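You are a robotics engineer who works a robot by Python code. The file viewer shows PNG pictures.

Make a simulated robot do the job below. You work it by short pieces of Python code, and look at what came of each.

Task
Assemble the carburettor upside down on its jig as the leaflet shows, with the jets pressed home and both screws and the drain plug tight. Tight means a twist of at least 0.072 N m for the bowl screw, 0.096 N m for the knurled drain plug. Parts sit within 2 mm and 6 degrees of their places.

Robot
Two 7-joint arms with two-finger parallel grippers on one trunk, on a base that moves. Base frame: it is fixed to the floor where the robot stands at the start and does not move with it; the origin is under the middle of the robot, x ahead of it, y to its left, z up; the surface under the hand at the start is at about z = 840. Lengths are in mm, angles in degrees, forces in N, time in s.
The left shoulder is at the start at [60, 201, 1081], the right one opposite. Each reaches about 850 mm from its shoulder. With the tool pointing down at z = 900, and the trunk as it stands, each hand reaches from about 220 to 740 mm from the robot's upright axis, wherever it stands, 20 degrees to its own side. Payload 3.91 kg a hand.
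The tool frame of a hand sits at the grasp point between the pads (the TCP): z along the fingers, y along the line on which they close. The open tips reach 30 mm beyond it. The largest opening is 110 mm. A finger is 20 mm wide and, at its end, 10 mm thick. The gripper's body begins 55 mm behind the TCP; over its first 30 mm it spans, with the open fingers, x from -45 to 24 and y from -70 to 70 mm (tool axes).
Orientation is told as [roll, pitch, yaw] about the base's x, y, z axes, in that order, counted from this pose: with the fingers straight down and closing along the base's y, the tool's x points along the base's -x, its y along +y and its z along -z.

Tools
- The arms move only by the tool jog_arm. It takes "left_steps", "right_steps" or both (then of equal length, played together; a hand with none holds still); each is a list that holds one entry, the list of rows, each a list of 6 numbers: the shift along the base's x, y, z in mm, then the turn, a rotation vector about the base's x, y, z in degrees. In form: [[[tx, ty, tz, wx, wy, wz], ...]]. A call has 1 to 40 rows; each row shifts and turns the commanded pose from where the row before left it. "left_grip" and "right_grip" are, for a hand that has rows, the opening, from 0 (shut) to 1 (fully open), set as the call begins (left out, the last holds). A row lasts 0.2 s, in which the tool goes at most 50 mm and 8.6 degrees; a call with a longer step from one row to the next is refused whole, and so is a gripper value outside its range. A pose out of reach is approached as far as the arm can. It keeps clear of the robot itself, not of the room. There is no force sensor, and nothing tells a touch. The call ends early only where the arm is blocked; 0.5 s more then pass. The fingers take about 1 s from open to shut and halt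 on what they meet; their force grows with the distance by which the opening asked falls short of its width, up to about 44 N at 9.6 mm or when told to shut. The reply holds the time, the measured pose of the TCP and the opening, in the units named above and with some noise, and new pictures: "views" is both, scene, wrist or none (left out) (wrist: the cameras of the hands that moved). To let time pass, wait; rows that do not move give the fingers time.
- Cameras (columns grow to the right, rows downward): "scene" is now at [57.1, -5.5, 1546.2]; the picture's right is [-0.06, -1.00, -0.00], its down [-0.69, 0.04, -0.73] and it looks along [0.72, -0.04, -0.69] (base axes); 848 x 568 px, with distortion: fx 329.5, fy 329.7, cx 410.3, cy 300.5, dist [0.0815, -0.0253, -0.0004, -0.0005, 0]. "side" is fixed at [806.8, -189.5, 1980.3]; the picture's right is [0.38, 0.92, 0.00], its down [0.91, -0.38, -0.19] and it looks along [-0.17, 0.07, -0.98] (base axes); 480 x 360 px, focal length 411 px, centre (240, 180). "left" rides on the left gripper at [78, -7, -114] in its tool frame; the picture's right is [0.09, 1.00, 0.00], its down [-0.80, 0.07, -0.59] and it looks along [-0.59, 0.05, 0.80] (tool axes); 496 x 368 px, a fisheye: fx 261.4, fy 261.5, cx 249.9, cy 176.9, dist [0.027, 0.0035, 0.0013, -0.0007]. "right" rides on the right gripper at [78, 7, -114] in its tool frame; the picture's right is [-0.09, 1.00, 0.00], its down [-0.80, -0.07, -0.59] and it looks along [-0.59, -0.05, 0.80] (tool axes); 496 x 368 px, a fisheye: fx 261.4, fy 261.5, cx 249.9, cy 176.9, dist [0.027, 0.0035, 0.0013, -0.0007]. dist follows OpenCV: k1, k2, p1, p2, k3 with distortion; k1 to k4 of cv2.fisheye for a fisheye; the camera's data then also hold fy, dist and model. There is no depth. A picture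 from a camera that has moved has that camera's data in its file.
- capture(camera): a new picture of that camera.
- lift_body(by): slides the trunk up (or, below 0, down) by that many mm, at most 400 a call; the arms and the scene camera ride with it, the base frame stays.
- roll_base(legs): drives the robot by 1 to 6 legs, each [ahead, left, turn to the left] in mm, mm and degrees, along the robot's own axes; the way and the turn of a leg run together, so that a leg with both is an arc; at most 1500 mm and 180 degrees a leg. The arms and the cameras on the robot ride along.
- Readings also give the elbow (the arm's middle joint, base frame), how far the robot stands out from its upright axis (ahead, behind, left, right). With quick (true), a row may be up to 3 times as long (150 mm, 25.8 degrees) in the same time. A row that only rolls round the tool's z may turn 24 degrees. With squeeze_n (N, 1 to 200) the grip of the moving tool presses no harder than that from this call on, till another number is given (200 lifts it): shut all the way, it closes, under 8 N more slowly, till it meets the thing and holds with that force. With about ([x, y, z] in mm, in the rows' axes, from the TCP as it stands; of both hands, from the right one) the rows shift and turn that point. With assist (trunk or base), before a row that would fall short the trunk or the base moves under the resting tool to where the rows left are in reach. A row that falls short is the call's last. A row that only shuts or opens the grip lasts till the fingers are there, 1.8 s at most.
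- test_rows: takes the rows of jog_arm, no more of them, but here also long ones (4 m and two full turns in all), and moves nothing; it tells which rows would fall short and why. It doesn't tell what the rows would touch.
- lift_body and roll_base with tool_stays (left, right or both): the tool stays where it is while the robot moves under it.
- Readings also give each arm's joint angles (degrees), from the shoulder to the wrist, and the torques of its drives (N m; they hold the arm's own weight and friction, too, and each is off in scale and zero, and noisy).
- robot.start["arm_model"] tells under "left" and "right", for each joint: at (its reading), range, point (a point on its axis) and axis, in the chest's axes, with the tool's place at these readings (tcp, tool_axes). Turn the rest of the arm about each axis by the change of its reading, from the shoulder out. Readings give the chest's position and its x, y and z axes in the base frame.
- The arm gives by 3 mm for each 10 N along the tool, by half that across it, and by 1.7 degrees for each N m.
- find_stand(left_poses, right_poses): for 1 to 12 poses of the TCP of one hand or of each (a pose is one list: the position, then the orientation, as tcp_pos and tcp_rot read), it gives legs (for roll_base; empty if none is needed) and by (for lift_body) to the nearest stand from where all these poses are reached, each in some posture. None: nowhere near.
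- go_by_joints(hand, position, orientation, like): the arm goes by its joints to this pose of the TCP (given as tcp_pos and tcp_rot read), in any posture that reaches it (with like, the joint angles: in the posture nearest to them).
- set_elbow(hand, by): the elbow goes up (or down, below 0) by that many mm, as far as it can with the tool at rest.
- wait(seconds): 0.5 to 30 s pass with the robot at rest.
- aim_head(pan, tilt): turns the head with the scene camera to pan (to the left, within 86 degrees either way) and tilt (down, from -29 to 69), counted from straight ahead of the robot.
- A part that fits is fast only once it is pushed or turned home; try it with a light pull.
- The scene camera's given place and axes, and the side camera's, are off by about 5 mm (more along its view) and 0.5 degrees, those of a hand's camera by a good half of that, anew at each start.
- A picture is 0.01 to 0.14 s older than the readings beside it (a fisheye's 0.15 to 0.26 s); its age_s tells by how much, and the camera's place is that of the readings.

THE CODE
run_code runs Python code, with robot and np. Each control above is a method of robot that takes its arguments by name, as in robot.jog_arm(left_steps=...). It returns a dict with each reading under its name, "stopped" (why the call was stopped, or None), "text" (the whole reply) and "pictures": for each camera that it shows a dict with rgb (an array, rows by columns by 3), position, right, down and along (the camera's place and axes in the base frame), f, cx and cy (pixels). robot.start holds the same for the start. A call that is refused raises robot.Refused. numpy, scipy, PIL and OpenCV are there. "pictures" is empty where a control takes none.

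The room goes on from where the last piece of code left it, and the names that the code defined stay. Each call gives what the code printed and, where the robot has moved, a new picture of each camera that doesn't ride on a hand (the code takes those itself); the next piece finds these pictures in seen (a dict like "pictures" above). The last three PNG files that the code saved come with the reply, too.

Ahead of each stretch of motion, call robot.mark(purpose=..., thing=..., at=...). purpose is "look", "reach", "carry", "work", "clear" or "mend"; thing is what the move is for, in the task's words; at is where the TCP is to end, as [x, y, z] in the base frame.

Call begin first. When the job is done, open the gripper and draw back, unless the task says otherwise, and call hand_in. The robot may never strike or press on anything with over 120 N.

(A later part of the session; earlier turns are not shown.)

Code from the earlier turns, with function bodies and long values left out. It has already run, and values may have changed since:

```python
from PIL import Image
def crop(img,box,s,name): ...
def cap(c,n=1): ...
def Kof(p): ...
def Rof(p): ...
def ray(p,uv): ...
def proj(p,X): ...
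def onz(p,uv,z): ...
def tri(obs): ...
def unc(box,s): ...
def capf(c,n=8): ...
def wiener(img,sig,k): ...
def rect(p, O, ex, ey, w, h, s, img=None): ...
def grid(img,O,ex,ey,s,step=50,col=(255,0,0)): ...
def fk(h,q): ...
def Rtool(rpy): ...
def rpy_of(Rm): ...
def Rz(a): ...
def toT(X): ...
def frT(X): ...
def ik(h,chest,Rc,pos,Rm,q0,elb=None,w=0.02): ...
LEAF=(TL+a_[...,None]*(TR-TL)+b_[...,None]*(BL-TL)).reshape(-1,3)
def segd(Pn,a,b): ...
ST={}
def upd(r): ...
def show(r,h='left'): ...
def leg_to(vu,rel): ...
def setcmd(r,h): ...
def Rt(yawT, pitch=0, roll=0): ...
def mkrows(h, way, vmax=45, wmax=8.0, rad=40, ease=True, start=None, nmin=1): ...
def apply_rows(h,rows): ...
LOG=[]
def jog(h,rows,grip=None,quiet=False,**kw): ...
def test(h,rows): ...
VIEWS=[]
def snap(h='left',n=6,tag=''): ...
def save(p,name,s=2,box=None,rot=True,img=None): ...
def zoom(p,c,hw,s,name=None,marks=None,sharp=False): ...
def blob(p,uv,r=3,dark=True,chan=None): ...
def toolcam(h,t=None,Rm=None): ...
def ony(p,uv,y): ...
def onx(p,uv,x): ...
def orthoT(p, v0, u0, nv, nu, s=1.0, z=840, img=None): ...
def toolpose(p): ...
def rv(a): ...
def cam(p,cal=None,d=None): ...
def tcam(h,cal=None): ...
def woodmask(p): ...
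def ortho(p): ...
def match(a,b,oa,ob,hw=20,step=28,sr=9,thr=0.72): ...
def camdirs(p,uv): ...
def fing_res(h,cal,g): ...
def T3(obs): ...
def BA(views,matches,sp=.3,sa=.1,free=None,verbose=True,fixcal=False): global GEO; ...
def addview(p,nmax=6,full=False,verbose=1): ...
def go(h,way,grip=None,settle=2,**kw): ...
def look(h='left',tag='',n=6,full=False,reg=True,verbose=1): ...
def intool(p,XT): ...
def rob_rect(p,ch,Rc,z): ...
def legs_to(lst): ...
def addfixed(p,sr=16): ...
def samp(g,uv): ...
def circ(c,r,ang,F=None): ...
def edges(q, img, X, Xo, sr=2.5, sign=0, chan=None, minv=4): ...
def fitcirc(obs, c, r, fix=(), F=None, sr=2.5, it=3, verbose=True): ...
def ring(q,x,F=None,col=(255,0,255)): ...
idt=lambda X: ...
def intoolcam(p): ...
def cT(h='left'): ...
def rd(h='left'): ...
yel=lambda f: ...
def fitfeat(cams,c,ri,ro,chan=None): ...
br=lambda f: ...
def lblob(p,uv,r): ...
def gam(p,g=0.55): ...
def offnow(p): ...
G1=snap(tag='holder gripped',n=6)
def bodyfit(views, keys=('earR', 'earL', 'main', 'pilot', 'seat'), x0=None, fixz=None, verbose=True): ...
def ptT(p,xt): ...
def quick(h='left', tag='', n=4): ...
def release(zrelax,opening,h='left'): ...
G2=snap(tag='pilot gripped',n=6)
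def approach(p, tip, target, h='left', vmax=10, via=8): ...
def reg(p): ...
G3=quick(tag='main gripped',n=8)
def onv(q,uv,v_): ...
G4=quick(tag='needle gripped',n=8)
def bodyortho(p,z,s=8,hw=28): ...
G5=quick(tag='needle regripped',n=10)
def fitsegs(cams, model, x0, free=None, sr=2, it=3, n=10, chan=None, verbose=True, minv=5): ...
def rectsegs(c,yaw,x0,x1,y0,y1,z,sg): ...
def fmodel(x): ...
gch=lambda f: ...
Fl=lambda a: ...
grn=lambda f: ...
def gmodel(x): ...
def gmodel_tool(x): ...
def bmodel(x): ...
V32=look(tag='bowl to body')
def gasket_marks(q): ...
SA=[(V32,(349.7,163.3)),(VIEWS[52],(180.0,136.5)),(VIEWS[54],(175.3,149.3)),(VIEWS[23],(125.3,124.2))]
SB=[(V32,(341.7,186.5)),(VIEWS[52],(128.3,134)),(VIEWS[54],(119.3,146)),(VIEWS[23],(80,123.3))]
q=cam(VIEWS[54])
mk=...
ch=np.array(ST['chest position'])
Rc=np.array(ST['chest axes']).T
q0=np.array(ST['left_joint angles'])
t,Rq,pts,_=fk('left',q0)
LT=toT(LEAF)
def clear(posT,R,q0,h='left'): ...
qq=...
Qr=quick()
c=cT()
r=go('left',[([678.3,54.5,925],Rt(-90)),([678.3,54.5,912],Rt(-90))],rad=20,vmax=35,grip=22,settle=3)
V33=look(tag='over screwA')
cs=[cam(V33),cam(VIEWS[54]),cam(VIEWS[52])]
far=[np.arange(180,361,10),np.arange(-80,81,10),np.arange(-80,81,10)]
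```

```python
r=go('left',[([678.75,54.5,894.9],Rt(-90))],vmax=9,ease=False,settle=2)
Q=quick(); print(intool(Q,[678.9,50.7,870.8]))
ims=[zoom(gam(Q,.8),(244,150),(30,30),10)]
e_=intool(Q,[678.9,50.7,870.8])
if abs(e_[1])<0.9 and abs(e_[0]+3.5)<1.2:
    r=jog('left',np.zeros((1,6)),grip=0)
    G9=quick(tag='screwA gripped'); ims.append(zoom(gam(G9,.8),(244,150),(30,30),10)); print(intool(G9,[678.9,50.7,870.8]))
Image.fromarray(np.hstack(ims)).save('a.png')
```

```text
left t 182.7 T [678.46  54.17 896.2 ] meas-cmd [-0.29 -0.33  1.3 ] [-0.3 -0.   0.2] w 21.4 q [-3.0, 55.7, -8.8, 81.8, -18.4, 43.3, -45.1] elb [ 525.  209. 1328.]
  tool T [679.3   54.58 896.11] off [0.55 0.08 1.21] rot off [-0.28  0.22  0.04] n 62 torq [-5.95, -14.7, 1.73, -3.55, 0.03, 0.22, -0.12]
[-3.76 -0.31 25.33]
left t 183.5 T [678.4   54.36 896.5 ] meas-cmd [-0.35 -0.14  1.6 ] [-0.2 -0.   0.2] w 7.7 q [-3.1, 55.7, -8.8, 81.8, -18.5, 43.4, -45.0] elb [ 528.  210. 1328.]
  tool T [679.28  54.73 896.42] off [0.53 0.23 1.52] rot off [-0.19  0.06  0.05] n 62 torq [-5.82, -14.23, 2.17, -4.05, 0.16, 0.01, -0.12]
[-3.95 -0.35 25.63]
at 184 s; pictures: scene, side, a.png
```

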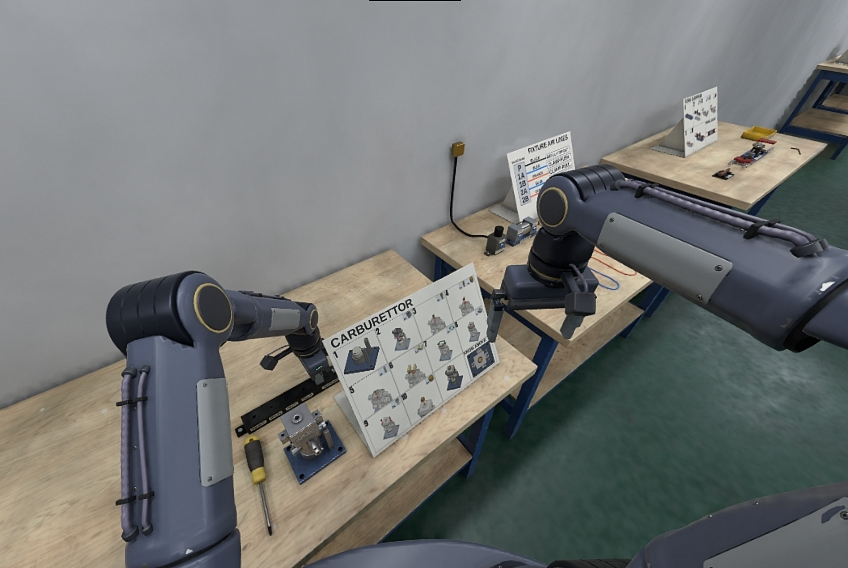

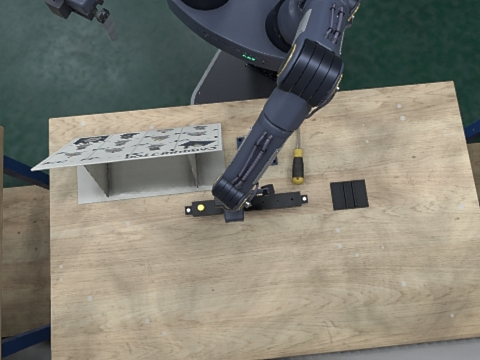

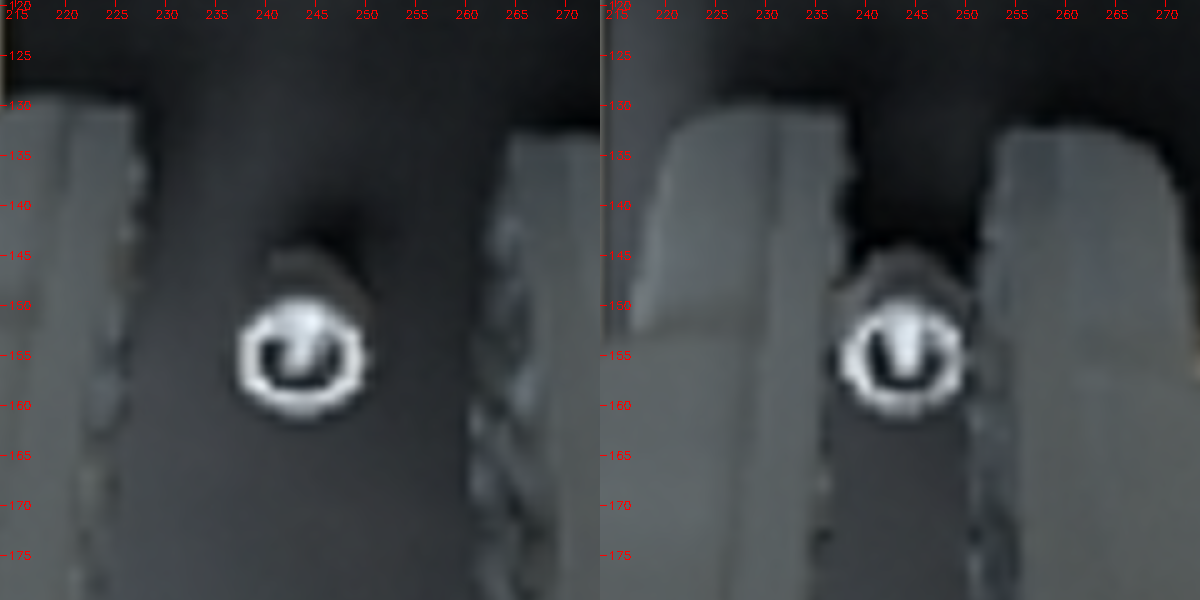

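```python
robot.mark(purpose='carry',thing='bowl screw',at=frT([528.7,179.4,1010]).tolist())
c=cT()
r=go('left',[([c[0],c[1],915],None)],vmax=10,ease=False,settle=0,quiet=True)
r=go('left',[([c[0],c[1],930],None),([678.3,140,965],None),([610,178,1055],None),([528,179.5,1055],None),([528,179.5,1032],Rt(-90))],rad=25,settle=3)
V34=look(tag='screwA to ear'); offnow(V34)
zoom(gam(V34,.8),(245,140),(45,50),10,'a.png')
save(V34,'b.png',s=2)
```

```text
left t 187.0 T [ 528.43  180.34 1033.  ] meas-cmd [0.43 0.84 1.  ] [-0.2  0.1  0.2] w 7.7 q [-8.7, 14.4, -8.7, 122.8, -25.1, 45.7, -38.3] elb [ 387.  357. 1458.]
matches [84, 96, 29, 17, 12, 12]
  view screwA to ear dT [ 0.33  1.37 -0.35] [-0.07  0.1   0.01] sd [0.1  0.1  0.09 0.02 0.02 0.01]
median res 0.74
tool T [ 529.29  179.66 1033.36] (read [ 528.97  178.29 1033.71] ) off [1.29 0.16 1.36] rot off [-0.31  0.24 -0.02]
at 187 s; pictures: scene, side, a.png, b.png
```

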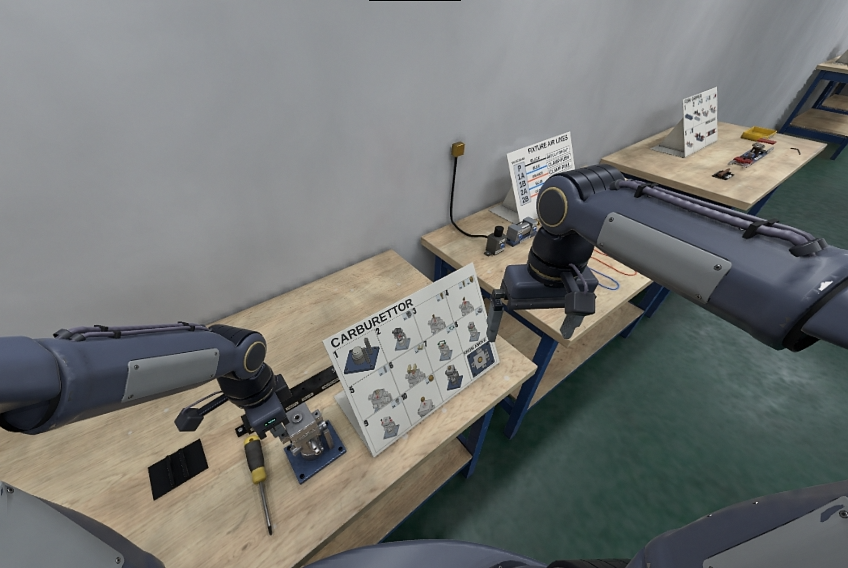

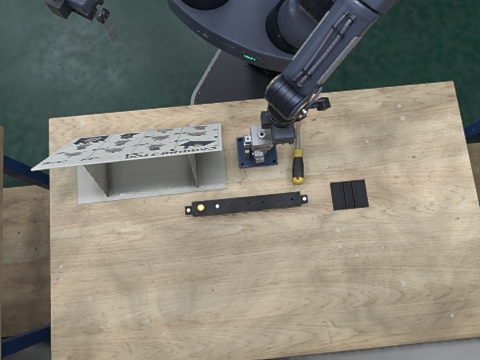

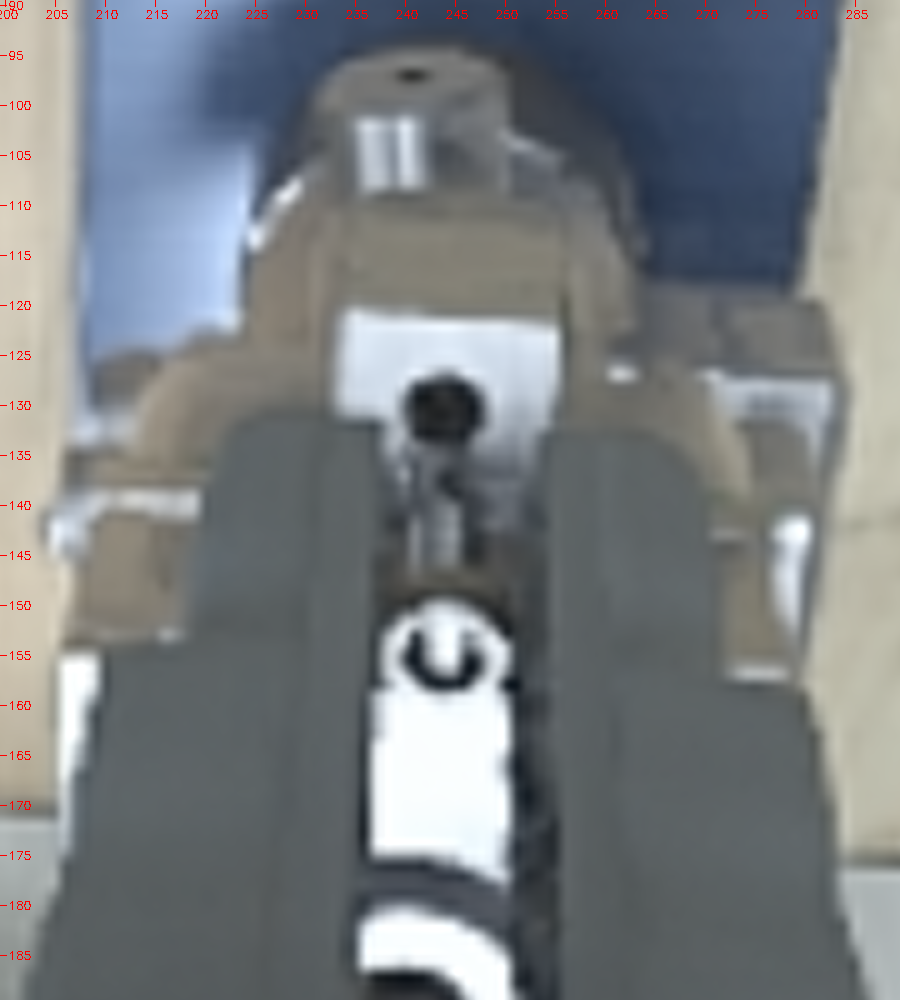

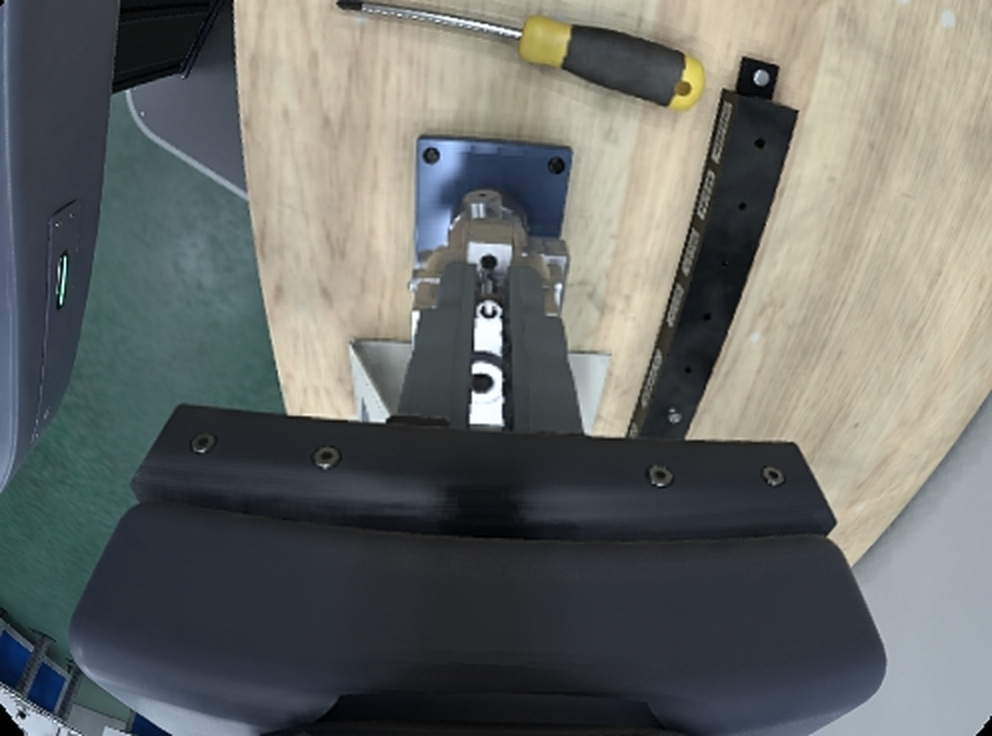

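```python
q=cam(V34); qt=intoolcam(V34)
hL=fitcirc([(q,np.arange(0,360,10),1)],[528.6,175.4,973.4],3.0,fix='z')
hL2=fitcirc([(q,np.arange(0,360,10),1),(cam(Qr),np.arange(0,360,10),1)],[528.6,175.4,973.4],3.0)
I=lambda a:a
hd=onz(qt,(243.7,155),25.63); print('head',hd)
mk=[ring(q,hL,col=(0,255,0))]
for z_ in (25.63,): mk.append(ring(qt,[hd[0],hd[1],z_,4.3],F=I))
for z_ in (39,45): mk.append(ring(qt,[hd[0],hd[1],z_,2.4],F=I,col=(0,255,255)))
a_=zoom(gam(V34,.7),(244,143),(14,22),22); b_=zoom(gam(V34,.7),(244,143),(14,22),22,marks=mk)
Image.fromarray(np.hstack([a_,b_])).save('a.png')
print(intool(V34,hL[:3]))
```

```text
circle [528.48 174.95 973.4    3.02] n [36] medres 0.11
circle [528.51 175.48 974.52   3.14] n [36, 33] medres 0.21
head [-4.36 -0.21 25.63]
[-4.38 -0.56 59.98]
at 187 s; pictures: a.png
```

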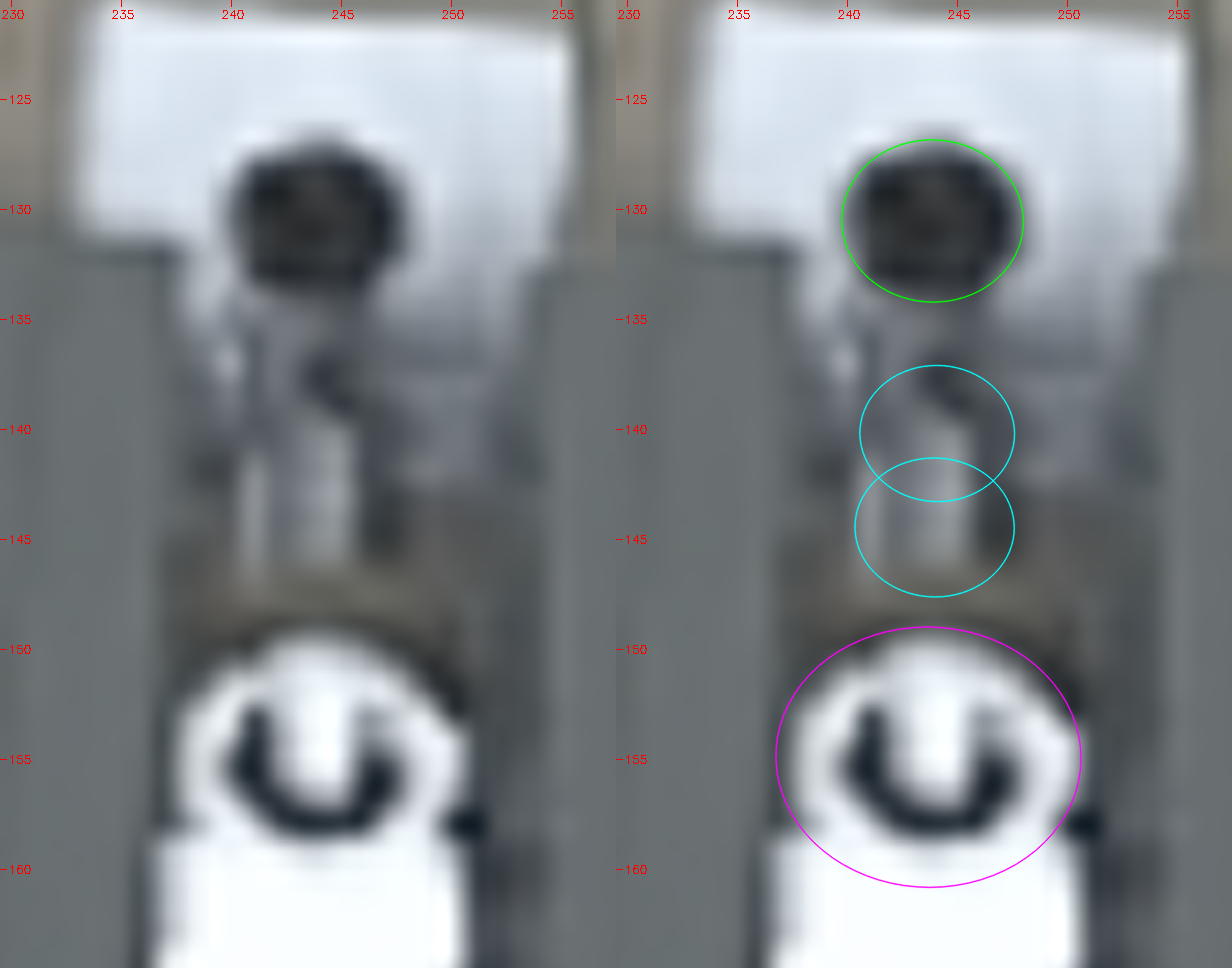

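```python
c=cT()
r=go('left',[(c+[-0.4,0,-13.5],None)],vmax=7,ease=False,settle=3)
Q=quick(); q=cam(Q); qt=intoolcam(Q)
print(intool(Q,hL[:3]))
mk=[ring(q,hL,col=(0,255,0)),ring(qt,[hd[0],hd[1],25.63,4.3],F=I),ring(qt,[hd[0],hd[1],44,2.4],F=I,col=(0,255,255))]
a_=zoom(gam(Q,.7),(244,143),(14,22),22); b_=zoom(gam(Q,.7),(244,143),(14,22),22,marks=mk)
Image.fromarray(np.hstack([a_,b_])).save('a.png')
```

```text
left t 188.1 T [ 527.49  179.32 1020.8 ] meas-cmd [-0.11 -0.18  2.3 ] [-0.3  0.1  0.2] w 7.7 q [-8.2, 16.3, -9.1, 123.7, -25.9, 42.8, -37.7] elb [ 396.  350. 1453.]
  tool T [ 528.56  179.89 1019.7 ] off [0.96 0.39 1.2 ] rot off [-0.32  0.23  0.  ] n 258 torq [-3.32, -7.23, 2.1, -4.26, 0.02, 0.06, -0.11]
[-4.68  0.12 46.32]
at 188 s; pictures: scene, side, a.png
```

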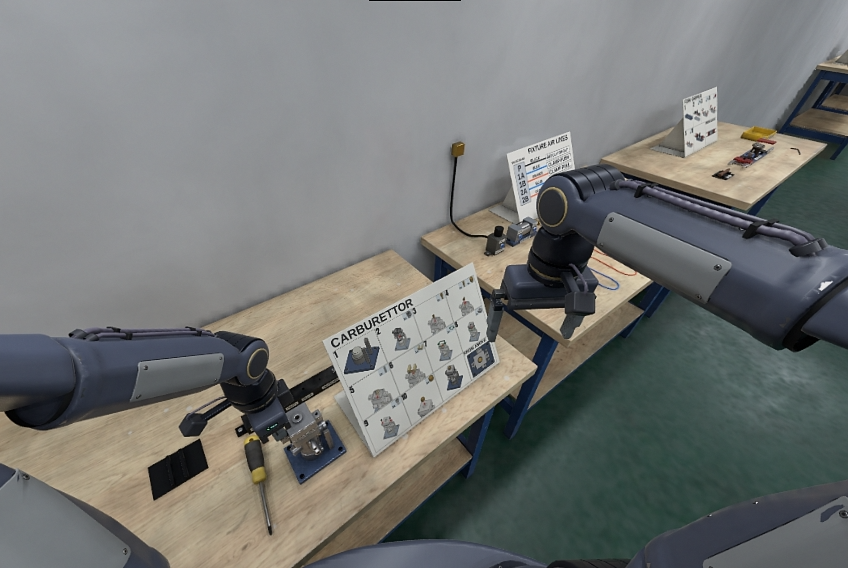

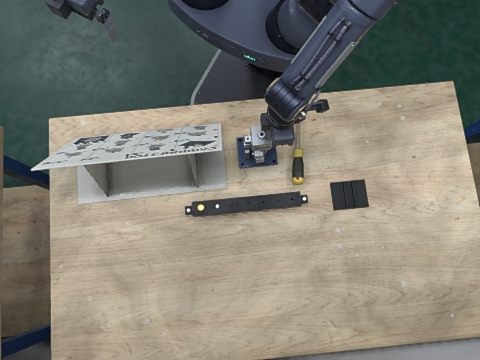

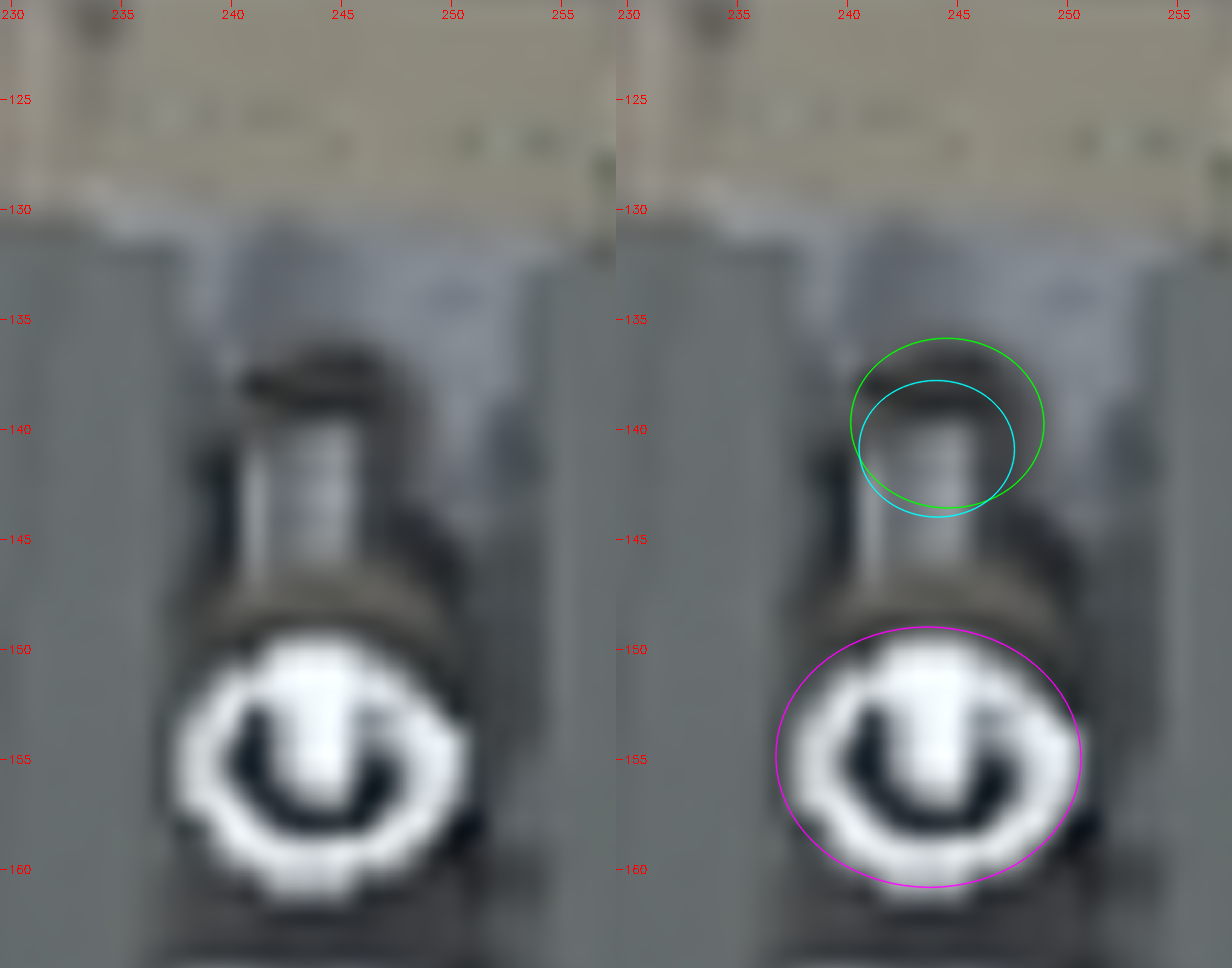

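```python
c=cT()
r=go('left',[(c+[0.25,-0.2,-2],None),(c+[0.25,-0.2,-11],None)],vmax=3,rad=1,ease=False,settle=2)
Q=quick(); q=cam(Q); qt=intoolcam(Q)
print(intool(Q,hL[:3]))
mk=[ring(q,hL,col=(0,255,0)),ring(qt,[hd[0],hd[1],25.63,4.3],F=I),ring(qt,[hd[0],hd[1],41.5,2.4],F=I,col=(0,255,255))]
a_=zoom(gam(Q,.7),(244,143),(14,22),22); b_=zoom(gam(Q,.7),(244,143),(14,22),22,marks=mk)
Image.fromarray(np.hstack([a_,b_])).save('a.png')
```

```text
left t 189.4 T [ 528.32  179.36 1008.2 ] meas-cmd [0.47 0.06 0.7 ] [-0.2  0.1  0.2] w 7.7 q [-7.7, 18.2, -9.6, 124.1, -26.6, 40.4, -37.3] elb [ 405.  342. 1448.]
  tool T [ 529.49  179.41 1008.34] off [1.64 0.11 0.84] rot off [-0.27  0.25 -0.04] n 170 torq [-3.54, -7.77, 2.14, -3.61, 0.08, 0.02, -0.09]
[-4.29 -0.85 34.97]
at 189 s; pictures: scene, side, a.png
```

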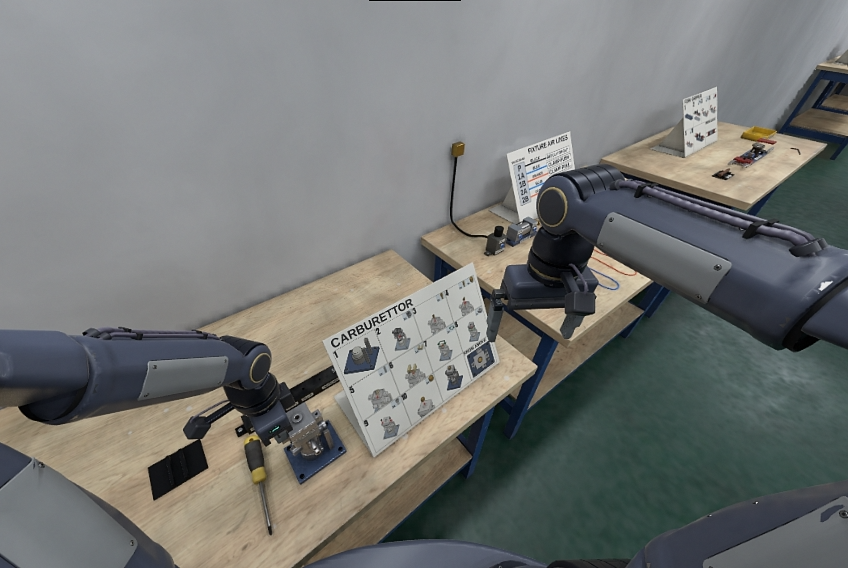

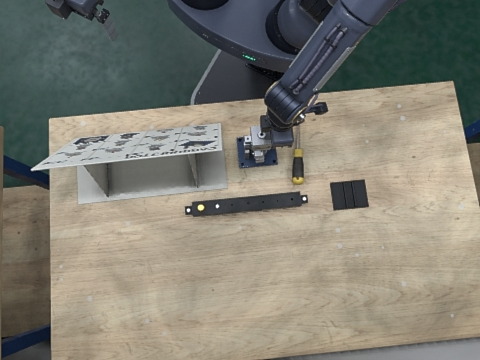

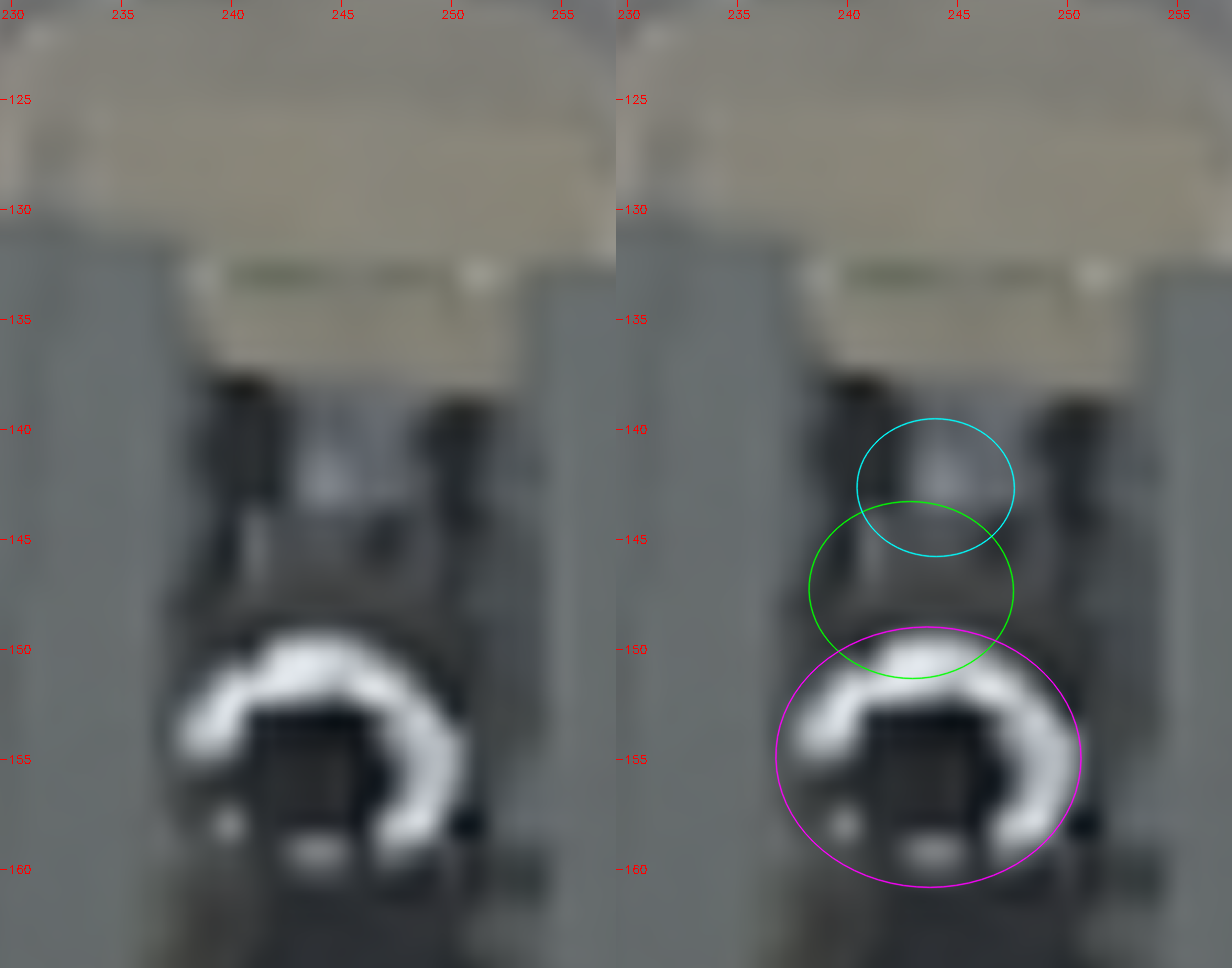

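```python
c=cT()
r=go('left',[(c+[-0.5,0,-1.8],None)],vmax=3,ease=False,settle=1)
Q1=quick()
robot.mark(purpose='clear',thing='bowl screw',at=frT([528,179.4,1045]).tolist())
r=jog('left',np.zeros((1,6)),grip=21)
Q2=quick()
Image.fromarray(np.hstack([zoom(gam(p,.7),(244,147),(22,28),16) for p in (Q1,Q2)])).save('a.png')
```

```text
left t 189.9 T [ 528.91  179.12 1008.5 ] meas-cmd [ 1.56 -0.18  2.8 ] [-0.2 -0.   0.2] w 7.6 q [-7.7, 18.2, -9.6, 124.3, -26.7, 40.2, -37.2] elb [ 405.  342. 1448.]
  tool T [ 529.37  179.43 1008.39] off [2.02 0.13 2.69] rot off [-0.32  0.22 -0.02] n 166 torq [-3.16, -6.43, 1.84, -3.35, 0.08, 0.12, -0.13]
left t 190.7 T [ 527.44  178.46 1005.  ] meas-cmd [ 0.09 -0.84 -0.7 ] [-0.2  0.1  0.2] w 20.8 q [-7.8, 18.4, -9.6, 124.3, -26.7, 40.1, -37.0] elb [ 408.  341. 1451.]
  tool T [ 528.21  179.12 1007.  ] off [ 0.86 -0.18  1.3 ] rot off [-0.27  0.26  0.  ] n 167 torq [-3.3, -7.72, 2.07, -3.55, 0.05, 0.03, -0.12]
at 191 s; pictures: scene, side, a.png
```

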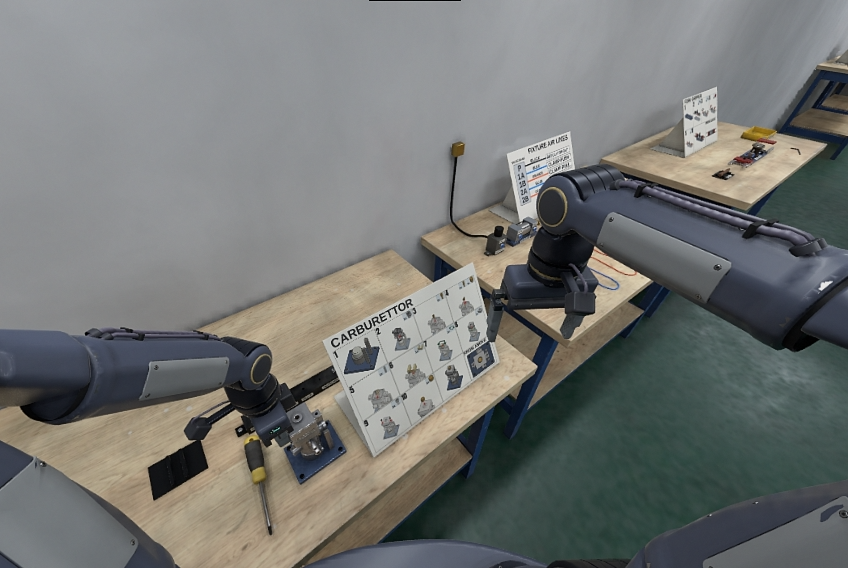

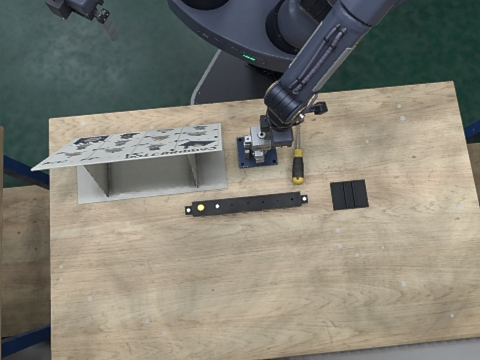

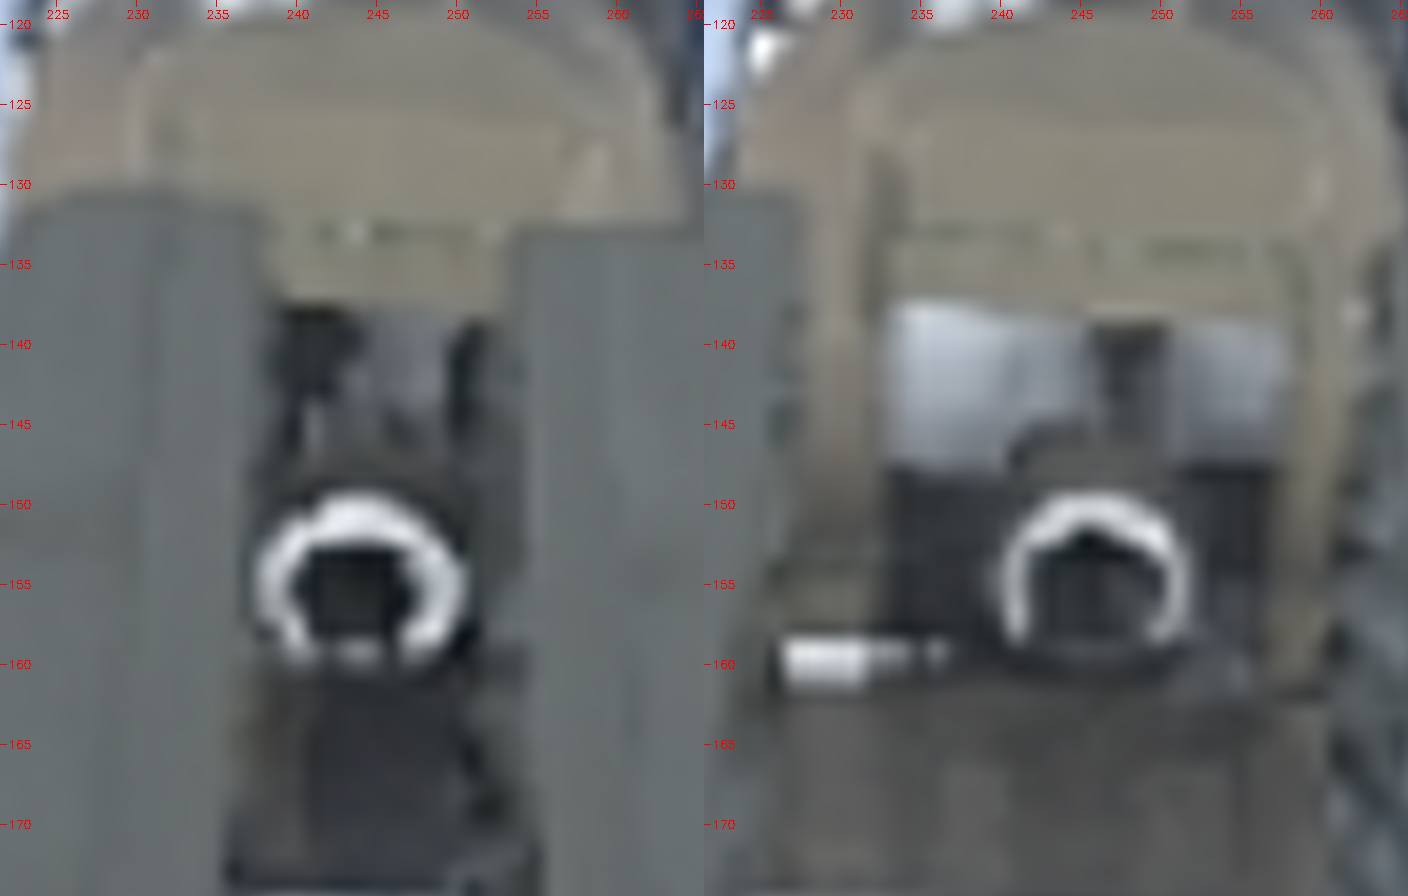

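```python
c=cT()
robot.mark(purpose='reach',thing='bowl screw',at=frT([679,7,896]).tolist())
r=go('left',[([c[0],c[1]+1,1048],None),([615,175,1040],None),([678.5,135,965],None),([678.5,7.1,930],None),([678.5,7.1,906],Rt(-90))],rad=25,settle=3)
print(clear([679,7,896],Rt(-90),np.array(r['left_joint angles'])))
V35=look(tag='over screwB'); offnow(V35)
zoom(gam(V35,.8),(244,150),(45,50),9,'a.png',marks=[ring(cam(V35),[678.95,10.6,870.8,4.3])])
print(intool(V35,[678.95,10.6,870.8]))
```

```text
left t 193.4 T [678.29   7.77 906.2 ] meas-cmd [-0.21  0.67  0.2 ] [-0.2  0.1  0.2] w 20.8 q [-6.1, 59.2, -6.7, 74.6, -18.9, 48.7, -41.2] elb [ 524.  182. 1315.]
(array([ -5.77,  60.78,  -6.79,  73.56, -19.03,  48.32, -41.33]), np.float64(0.0002549505777678543), [256.0376063887966, 70.80082606945874, 90.64192406509989], array([ 525.,  182., 1308.]), array([ 679.,    7., 1101.]))
matches [32, 6, 9, 13, 4, 12, 40]
  view over screwB dT [0.91 0.6  1.44] [0.02 0.02 0.1 ] sd [0.08 0.13 0.21 0.04 0.04 0.03]
median res 0.99
tool T [678.76   7.08 905.46] (read [677.85   6.48 904.01] ) off [ 0.26 -0.02 -0.54] rot off [-0.23  0.21  0.08]
[ 3.66  0.32 34.64]
at 193 s; pictures: scene, side, a.png
```

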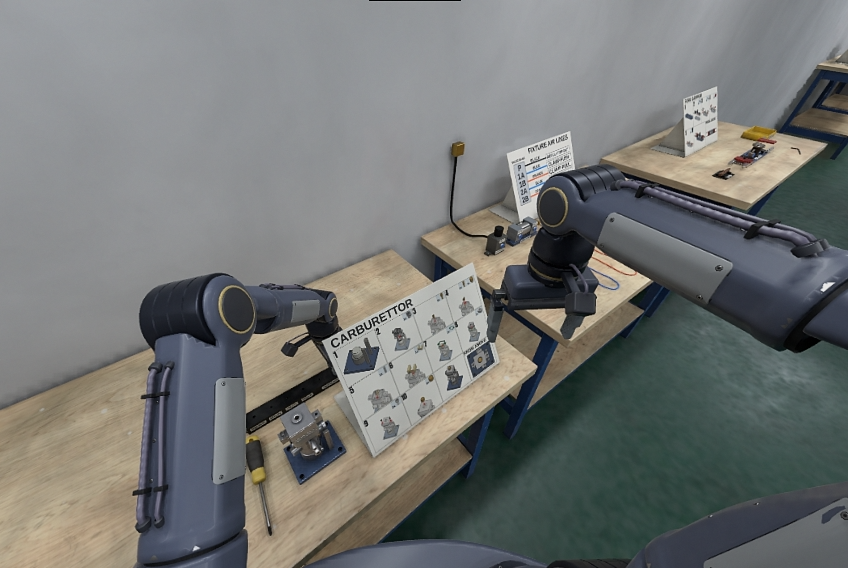

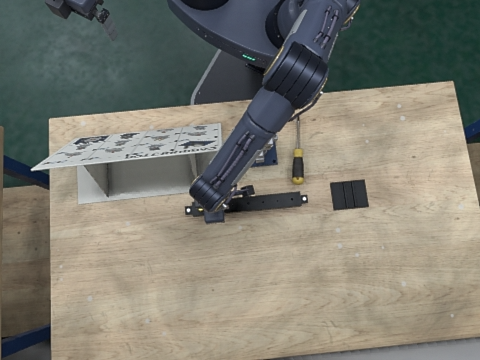

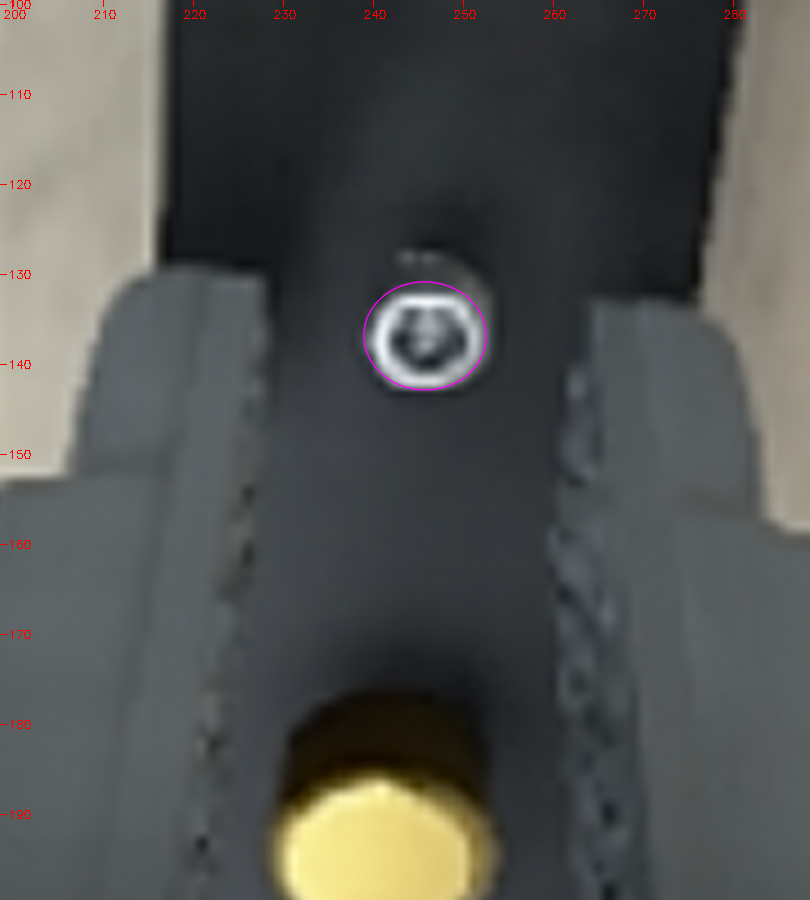

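```python
c=cT()
r=go('left',[([c[0]+.35,c[1]-.2,895.6],None)],vmax=6,ease=False,settle=2)
Q=quick(); e_=intool(Q,[679.0,10.3,870.8]); print(e_)
ims=[zoom(gam(Q,.8),(244,150),(30,30),10)]
if abs(e_[1])<0.9 and abs(e_[0]-3.6)<1.2 and 24.3<e_[2]<26.3:
    r=jog('left',np.zeros((1,6)),grip=0)
    G10=quick(tag='screwB gripped'); ims.append(zoom(gam(G10,.8),(244,150),(30,30),10)); print(intool(G10,[679,10.3,870.8]))
Image.fromarray(np.hstack(ims)).save('a.png')
```

```text
left t 194.3 T [679.1    6.87 896.  ] meas-cmd [ 0.25 -0.03  0.4 ] [-0.2  0.1  0.2] w 20.8 q [-5.7, 60.4, -6.8, 74.2, -19.0, 47.9, -41.3] elb [ 527.  185. 1311.]
  tool T [679.63   7.09 896.07] off [0.78 0.19 0.47] rot off [-0.19  0.19  0.1 ] n 86 torq [-6.87, -16.45, 1.78, -4.18, 0.02, -0.03, -0.08]
[ 3.3  -0.54 25.26]
left t 195.1 T [679.     6.84 896.1 ] meas-cmd [ 0.15 -0.06  0.5 ] [-0.2  0.1  0.1] w 7.8 q [-5.8, 60.4, -6.8, 74.1, -19.0, 48.0, -41.2] elb [ 525.  183. 1313.]
  tool T [679.63   7.12 896.14] off [0.78 0.22 0.54] rot off [-0.14  0.12  0.08] n 86 torq [-6.29, -15.11, 2.07, -4.37, 0.13, 0.04, -0.11]
[ 3.24 -0.57 25.33]
at 195 s; pictures: scene, side, a.png
```

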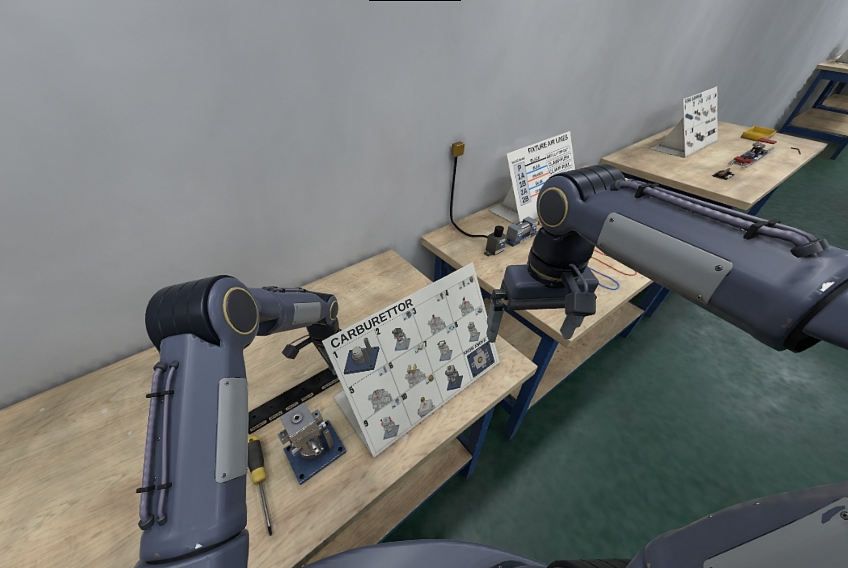

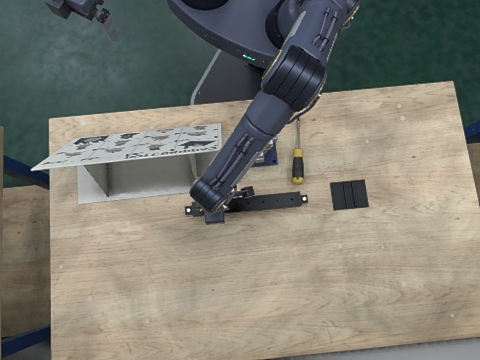

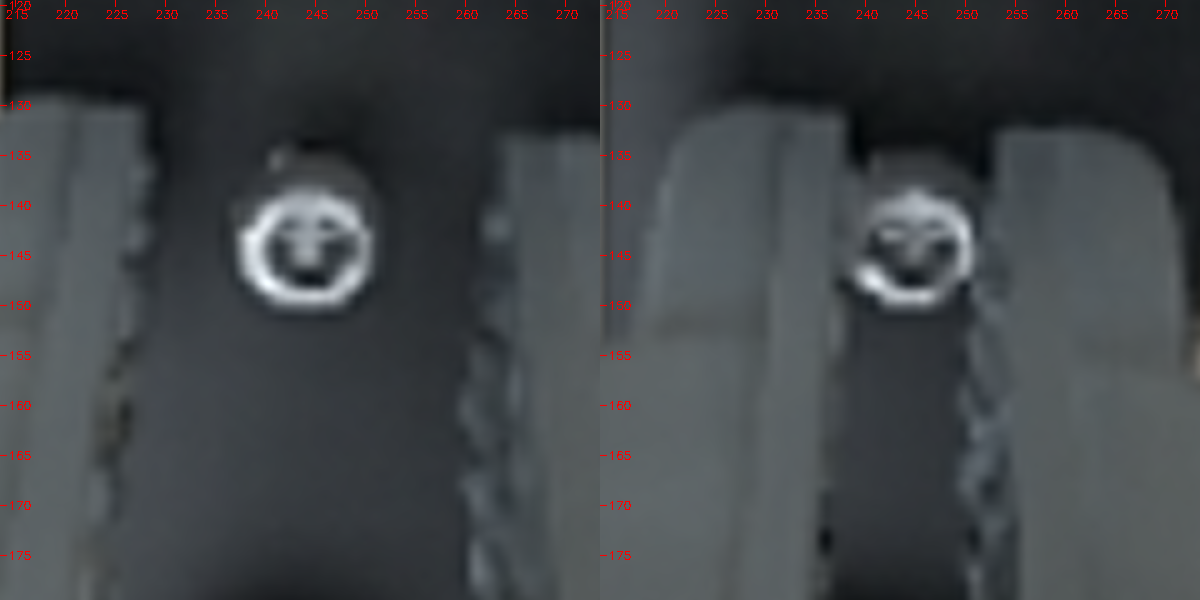

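```python
robot.mark(purpose='carry',thing='bowl screw',at=frT([529,102.9,1008]).tolist())
c=cT()
r=go('left',[([c[0],c[1],915],None)],vmax=10,ease=False,settle=0,quiet=True)
r=go('left',[([c[0],c[1],932],None),([678.3,135,960],None),([615,130,1062],None),([528,102.6,1062],None),([528,102.6,1045],Rt(-90))],rad=25,settle=3)
V36=look(tag='screwB to ear'); offnow(V36)
q=cam(V36)
zoom(gam(V36,.8),(245,110),(50,60),8,'a.png',marks=[ring(q,[529,106.1,973.4,3.0],col=(0,255,0))])
save(V36,'b.png',s=2)
```

```text
left t 198.6 T [ 526.56  104.12 1045.8 ] meas-cmd [-1.44  1.52  0.8 ] [-0.3  0.1  0.1] w 7.8 q [-15.8, 22.1, -5.0, 113.8, -23.1, 50.4, -29.6] elb [ 409.  313. 1451.]
matches [82, 72, 87, 44, 23, 11]
  view screwB to ear dT [ 2.36 -0.88  1.25] [-0.03  0.16  0.01] sd [0.09 0.09 0.09 0.02 0.02 0.01]
median res 0.49
tool T [ 529.31  103.57 1047.12] (read [ 526.94  104.44 1045.87] ) off [1.31 0.97 2.12] rot off [-0.24  0.28  0.06]
at 199 s; pictures: scene, side, a.png, b.png
```

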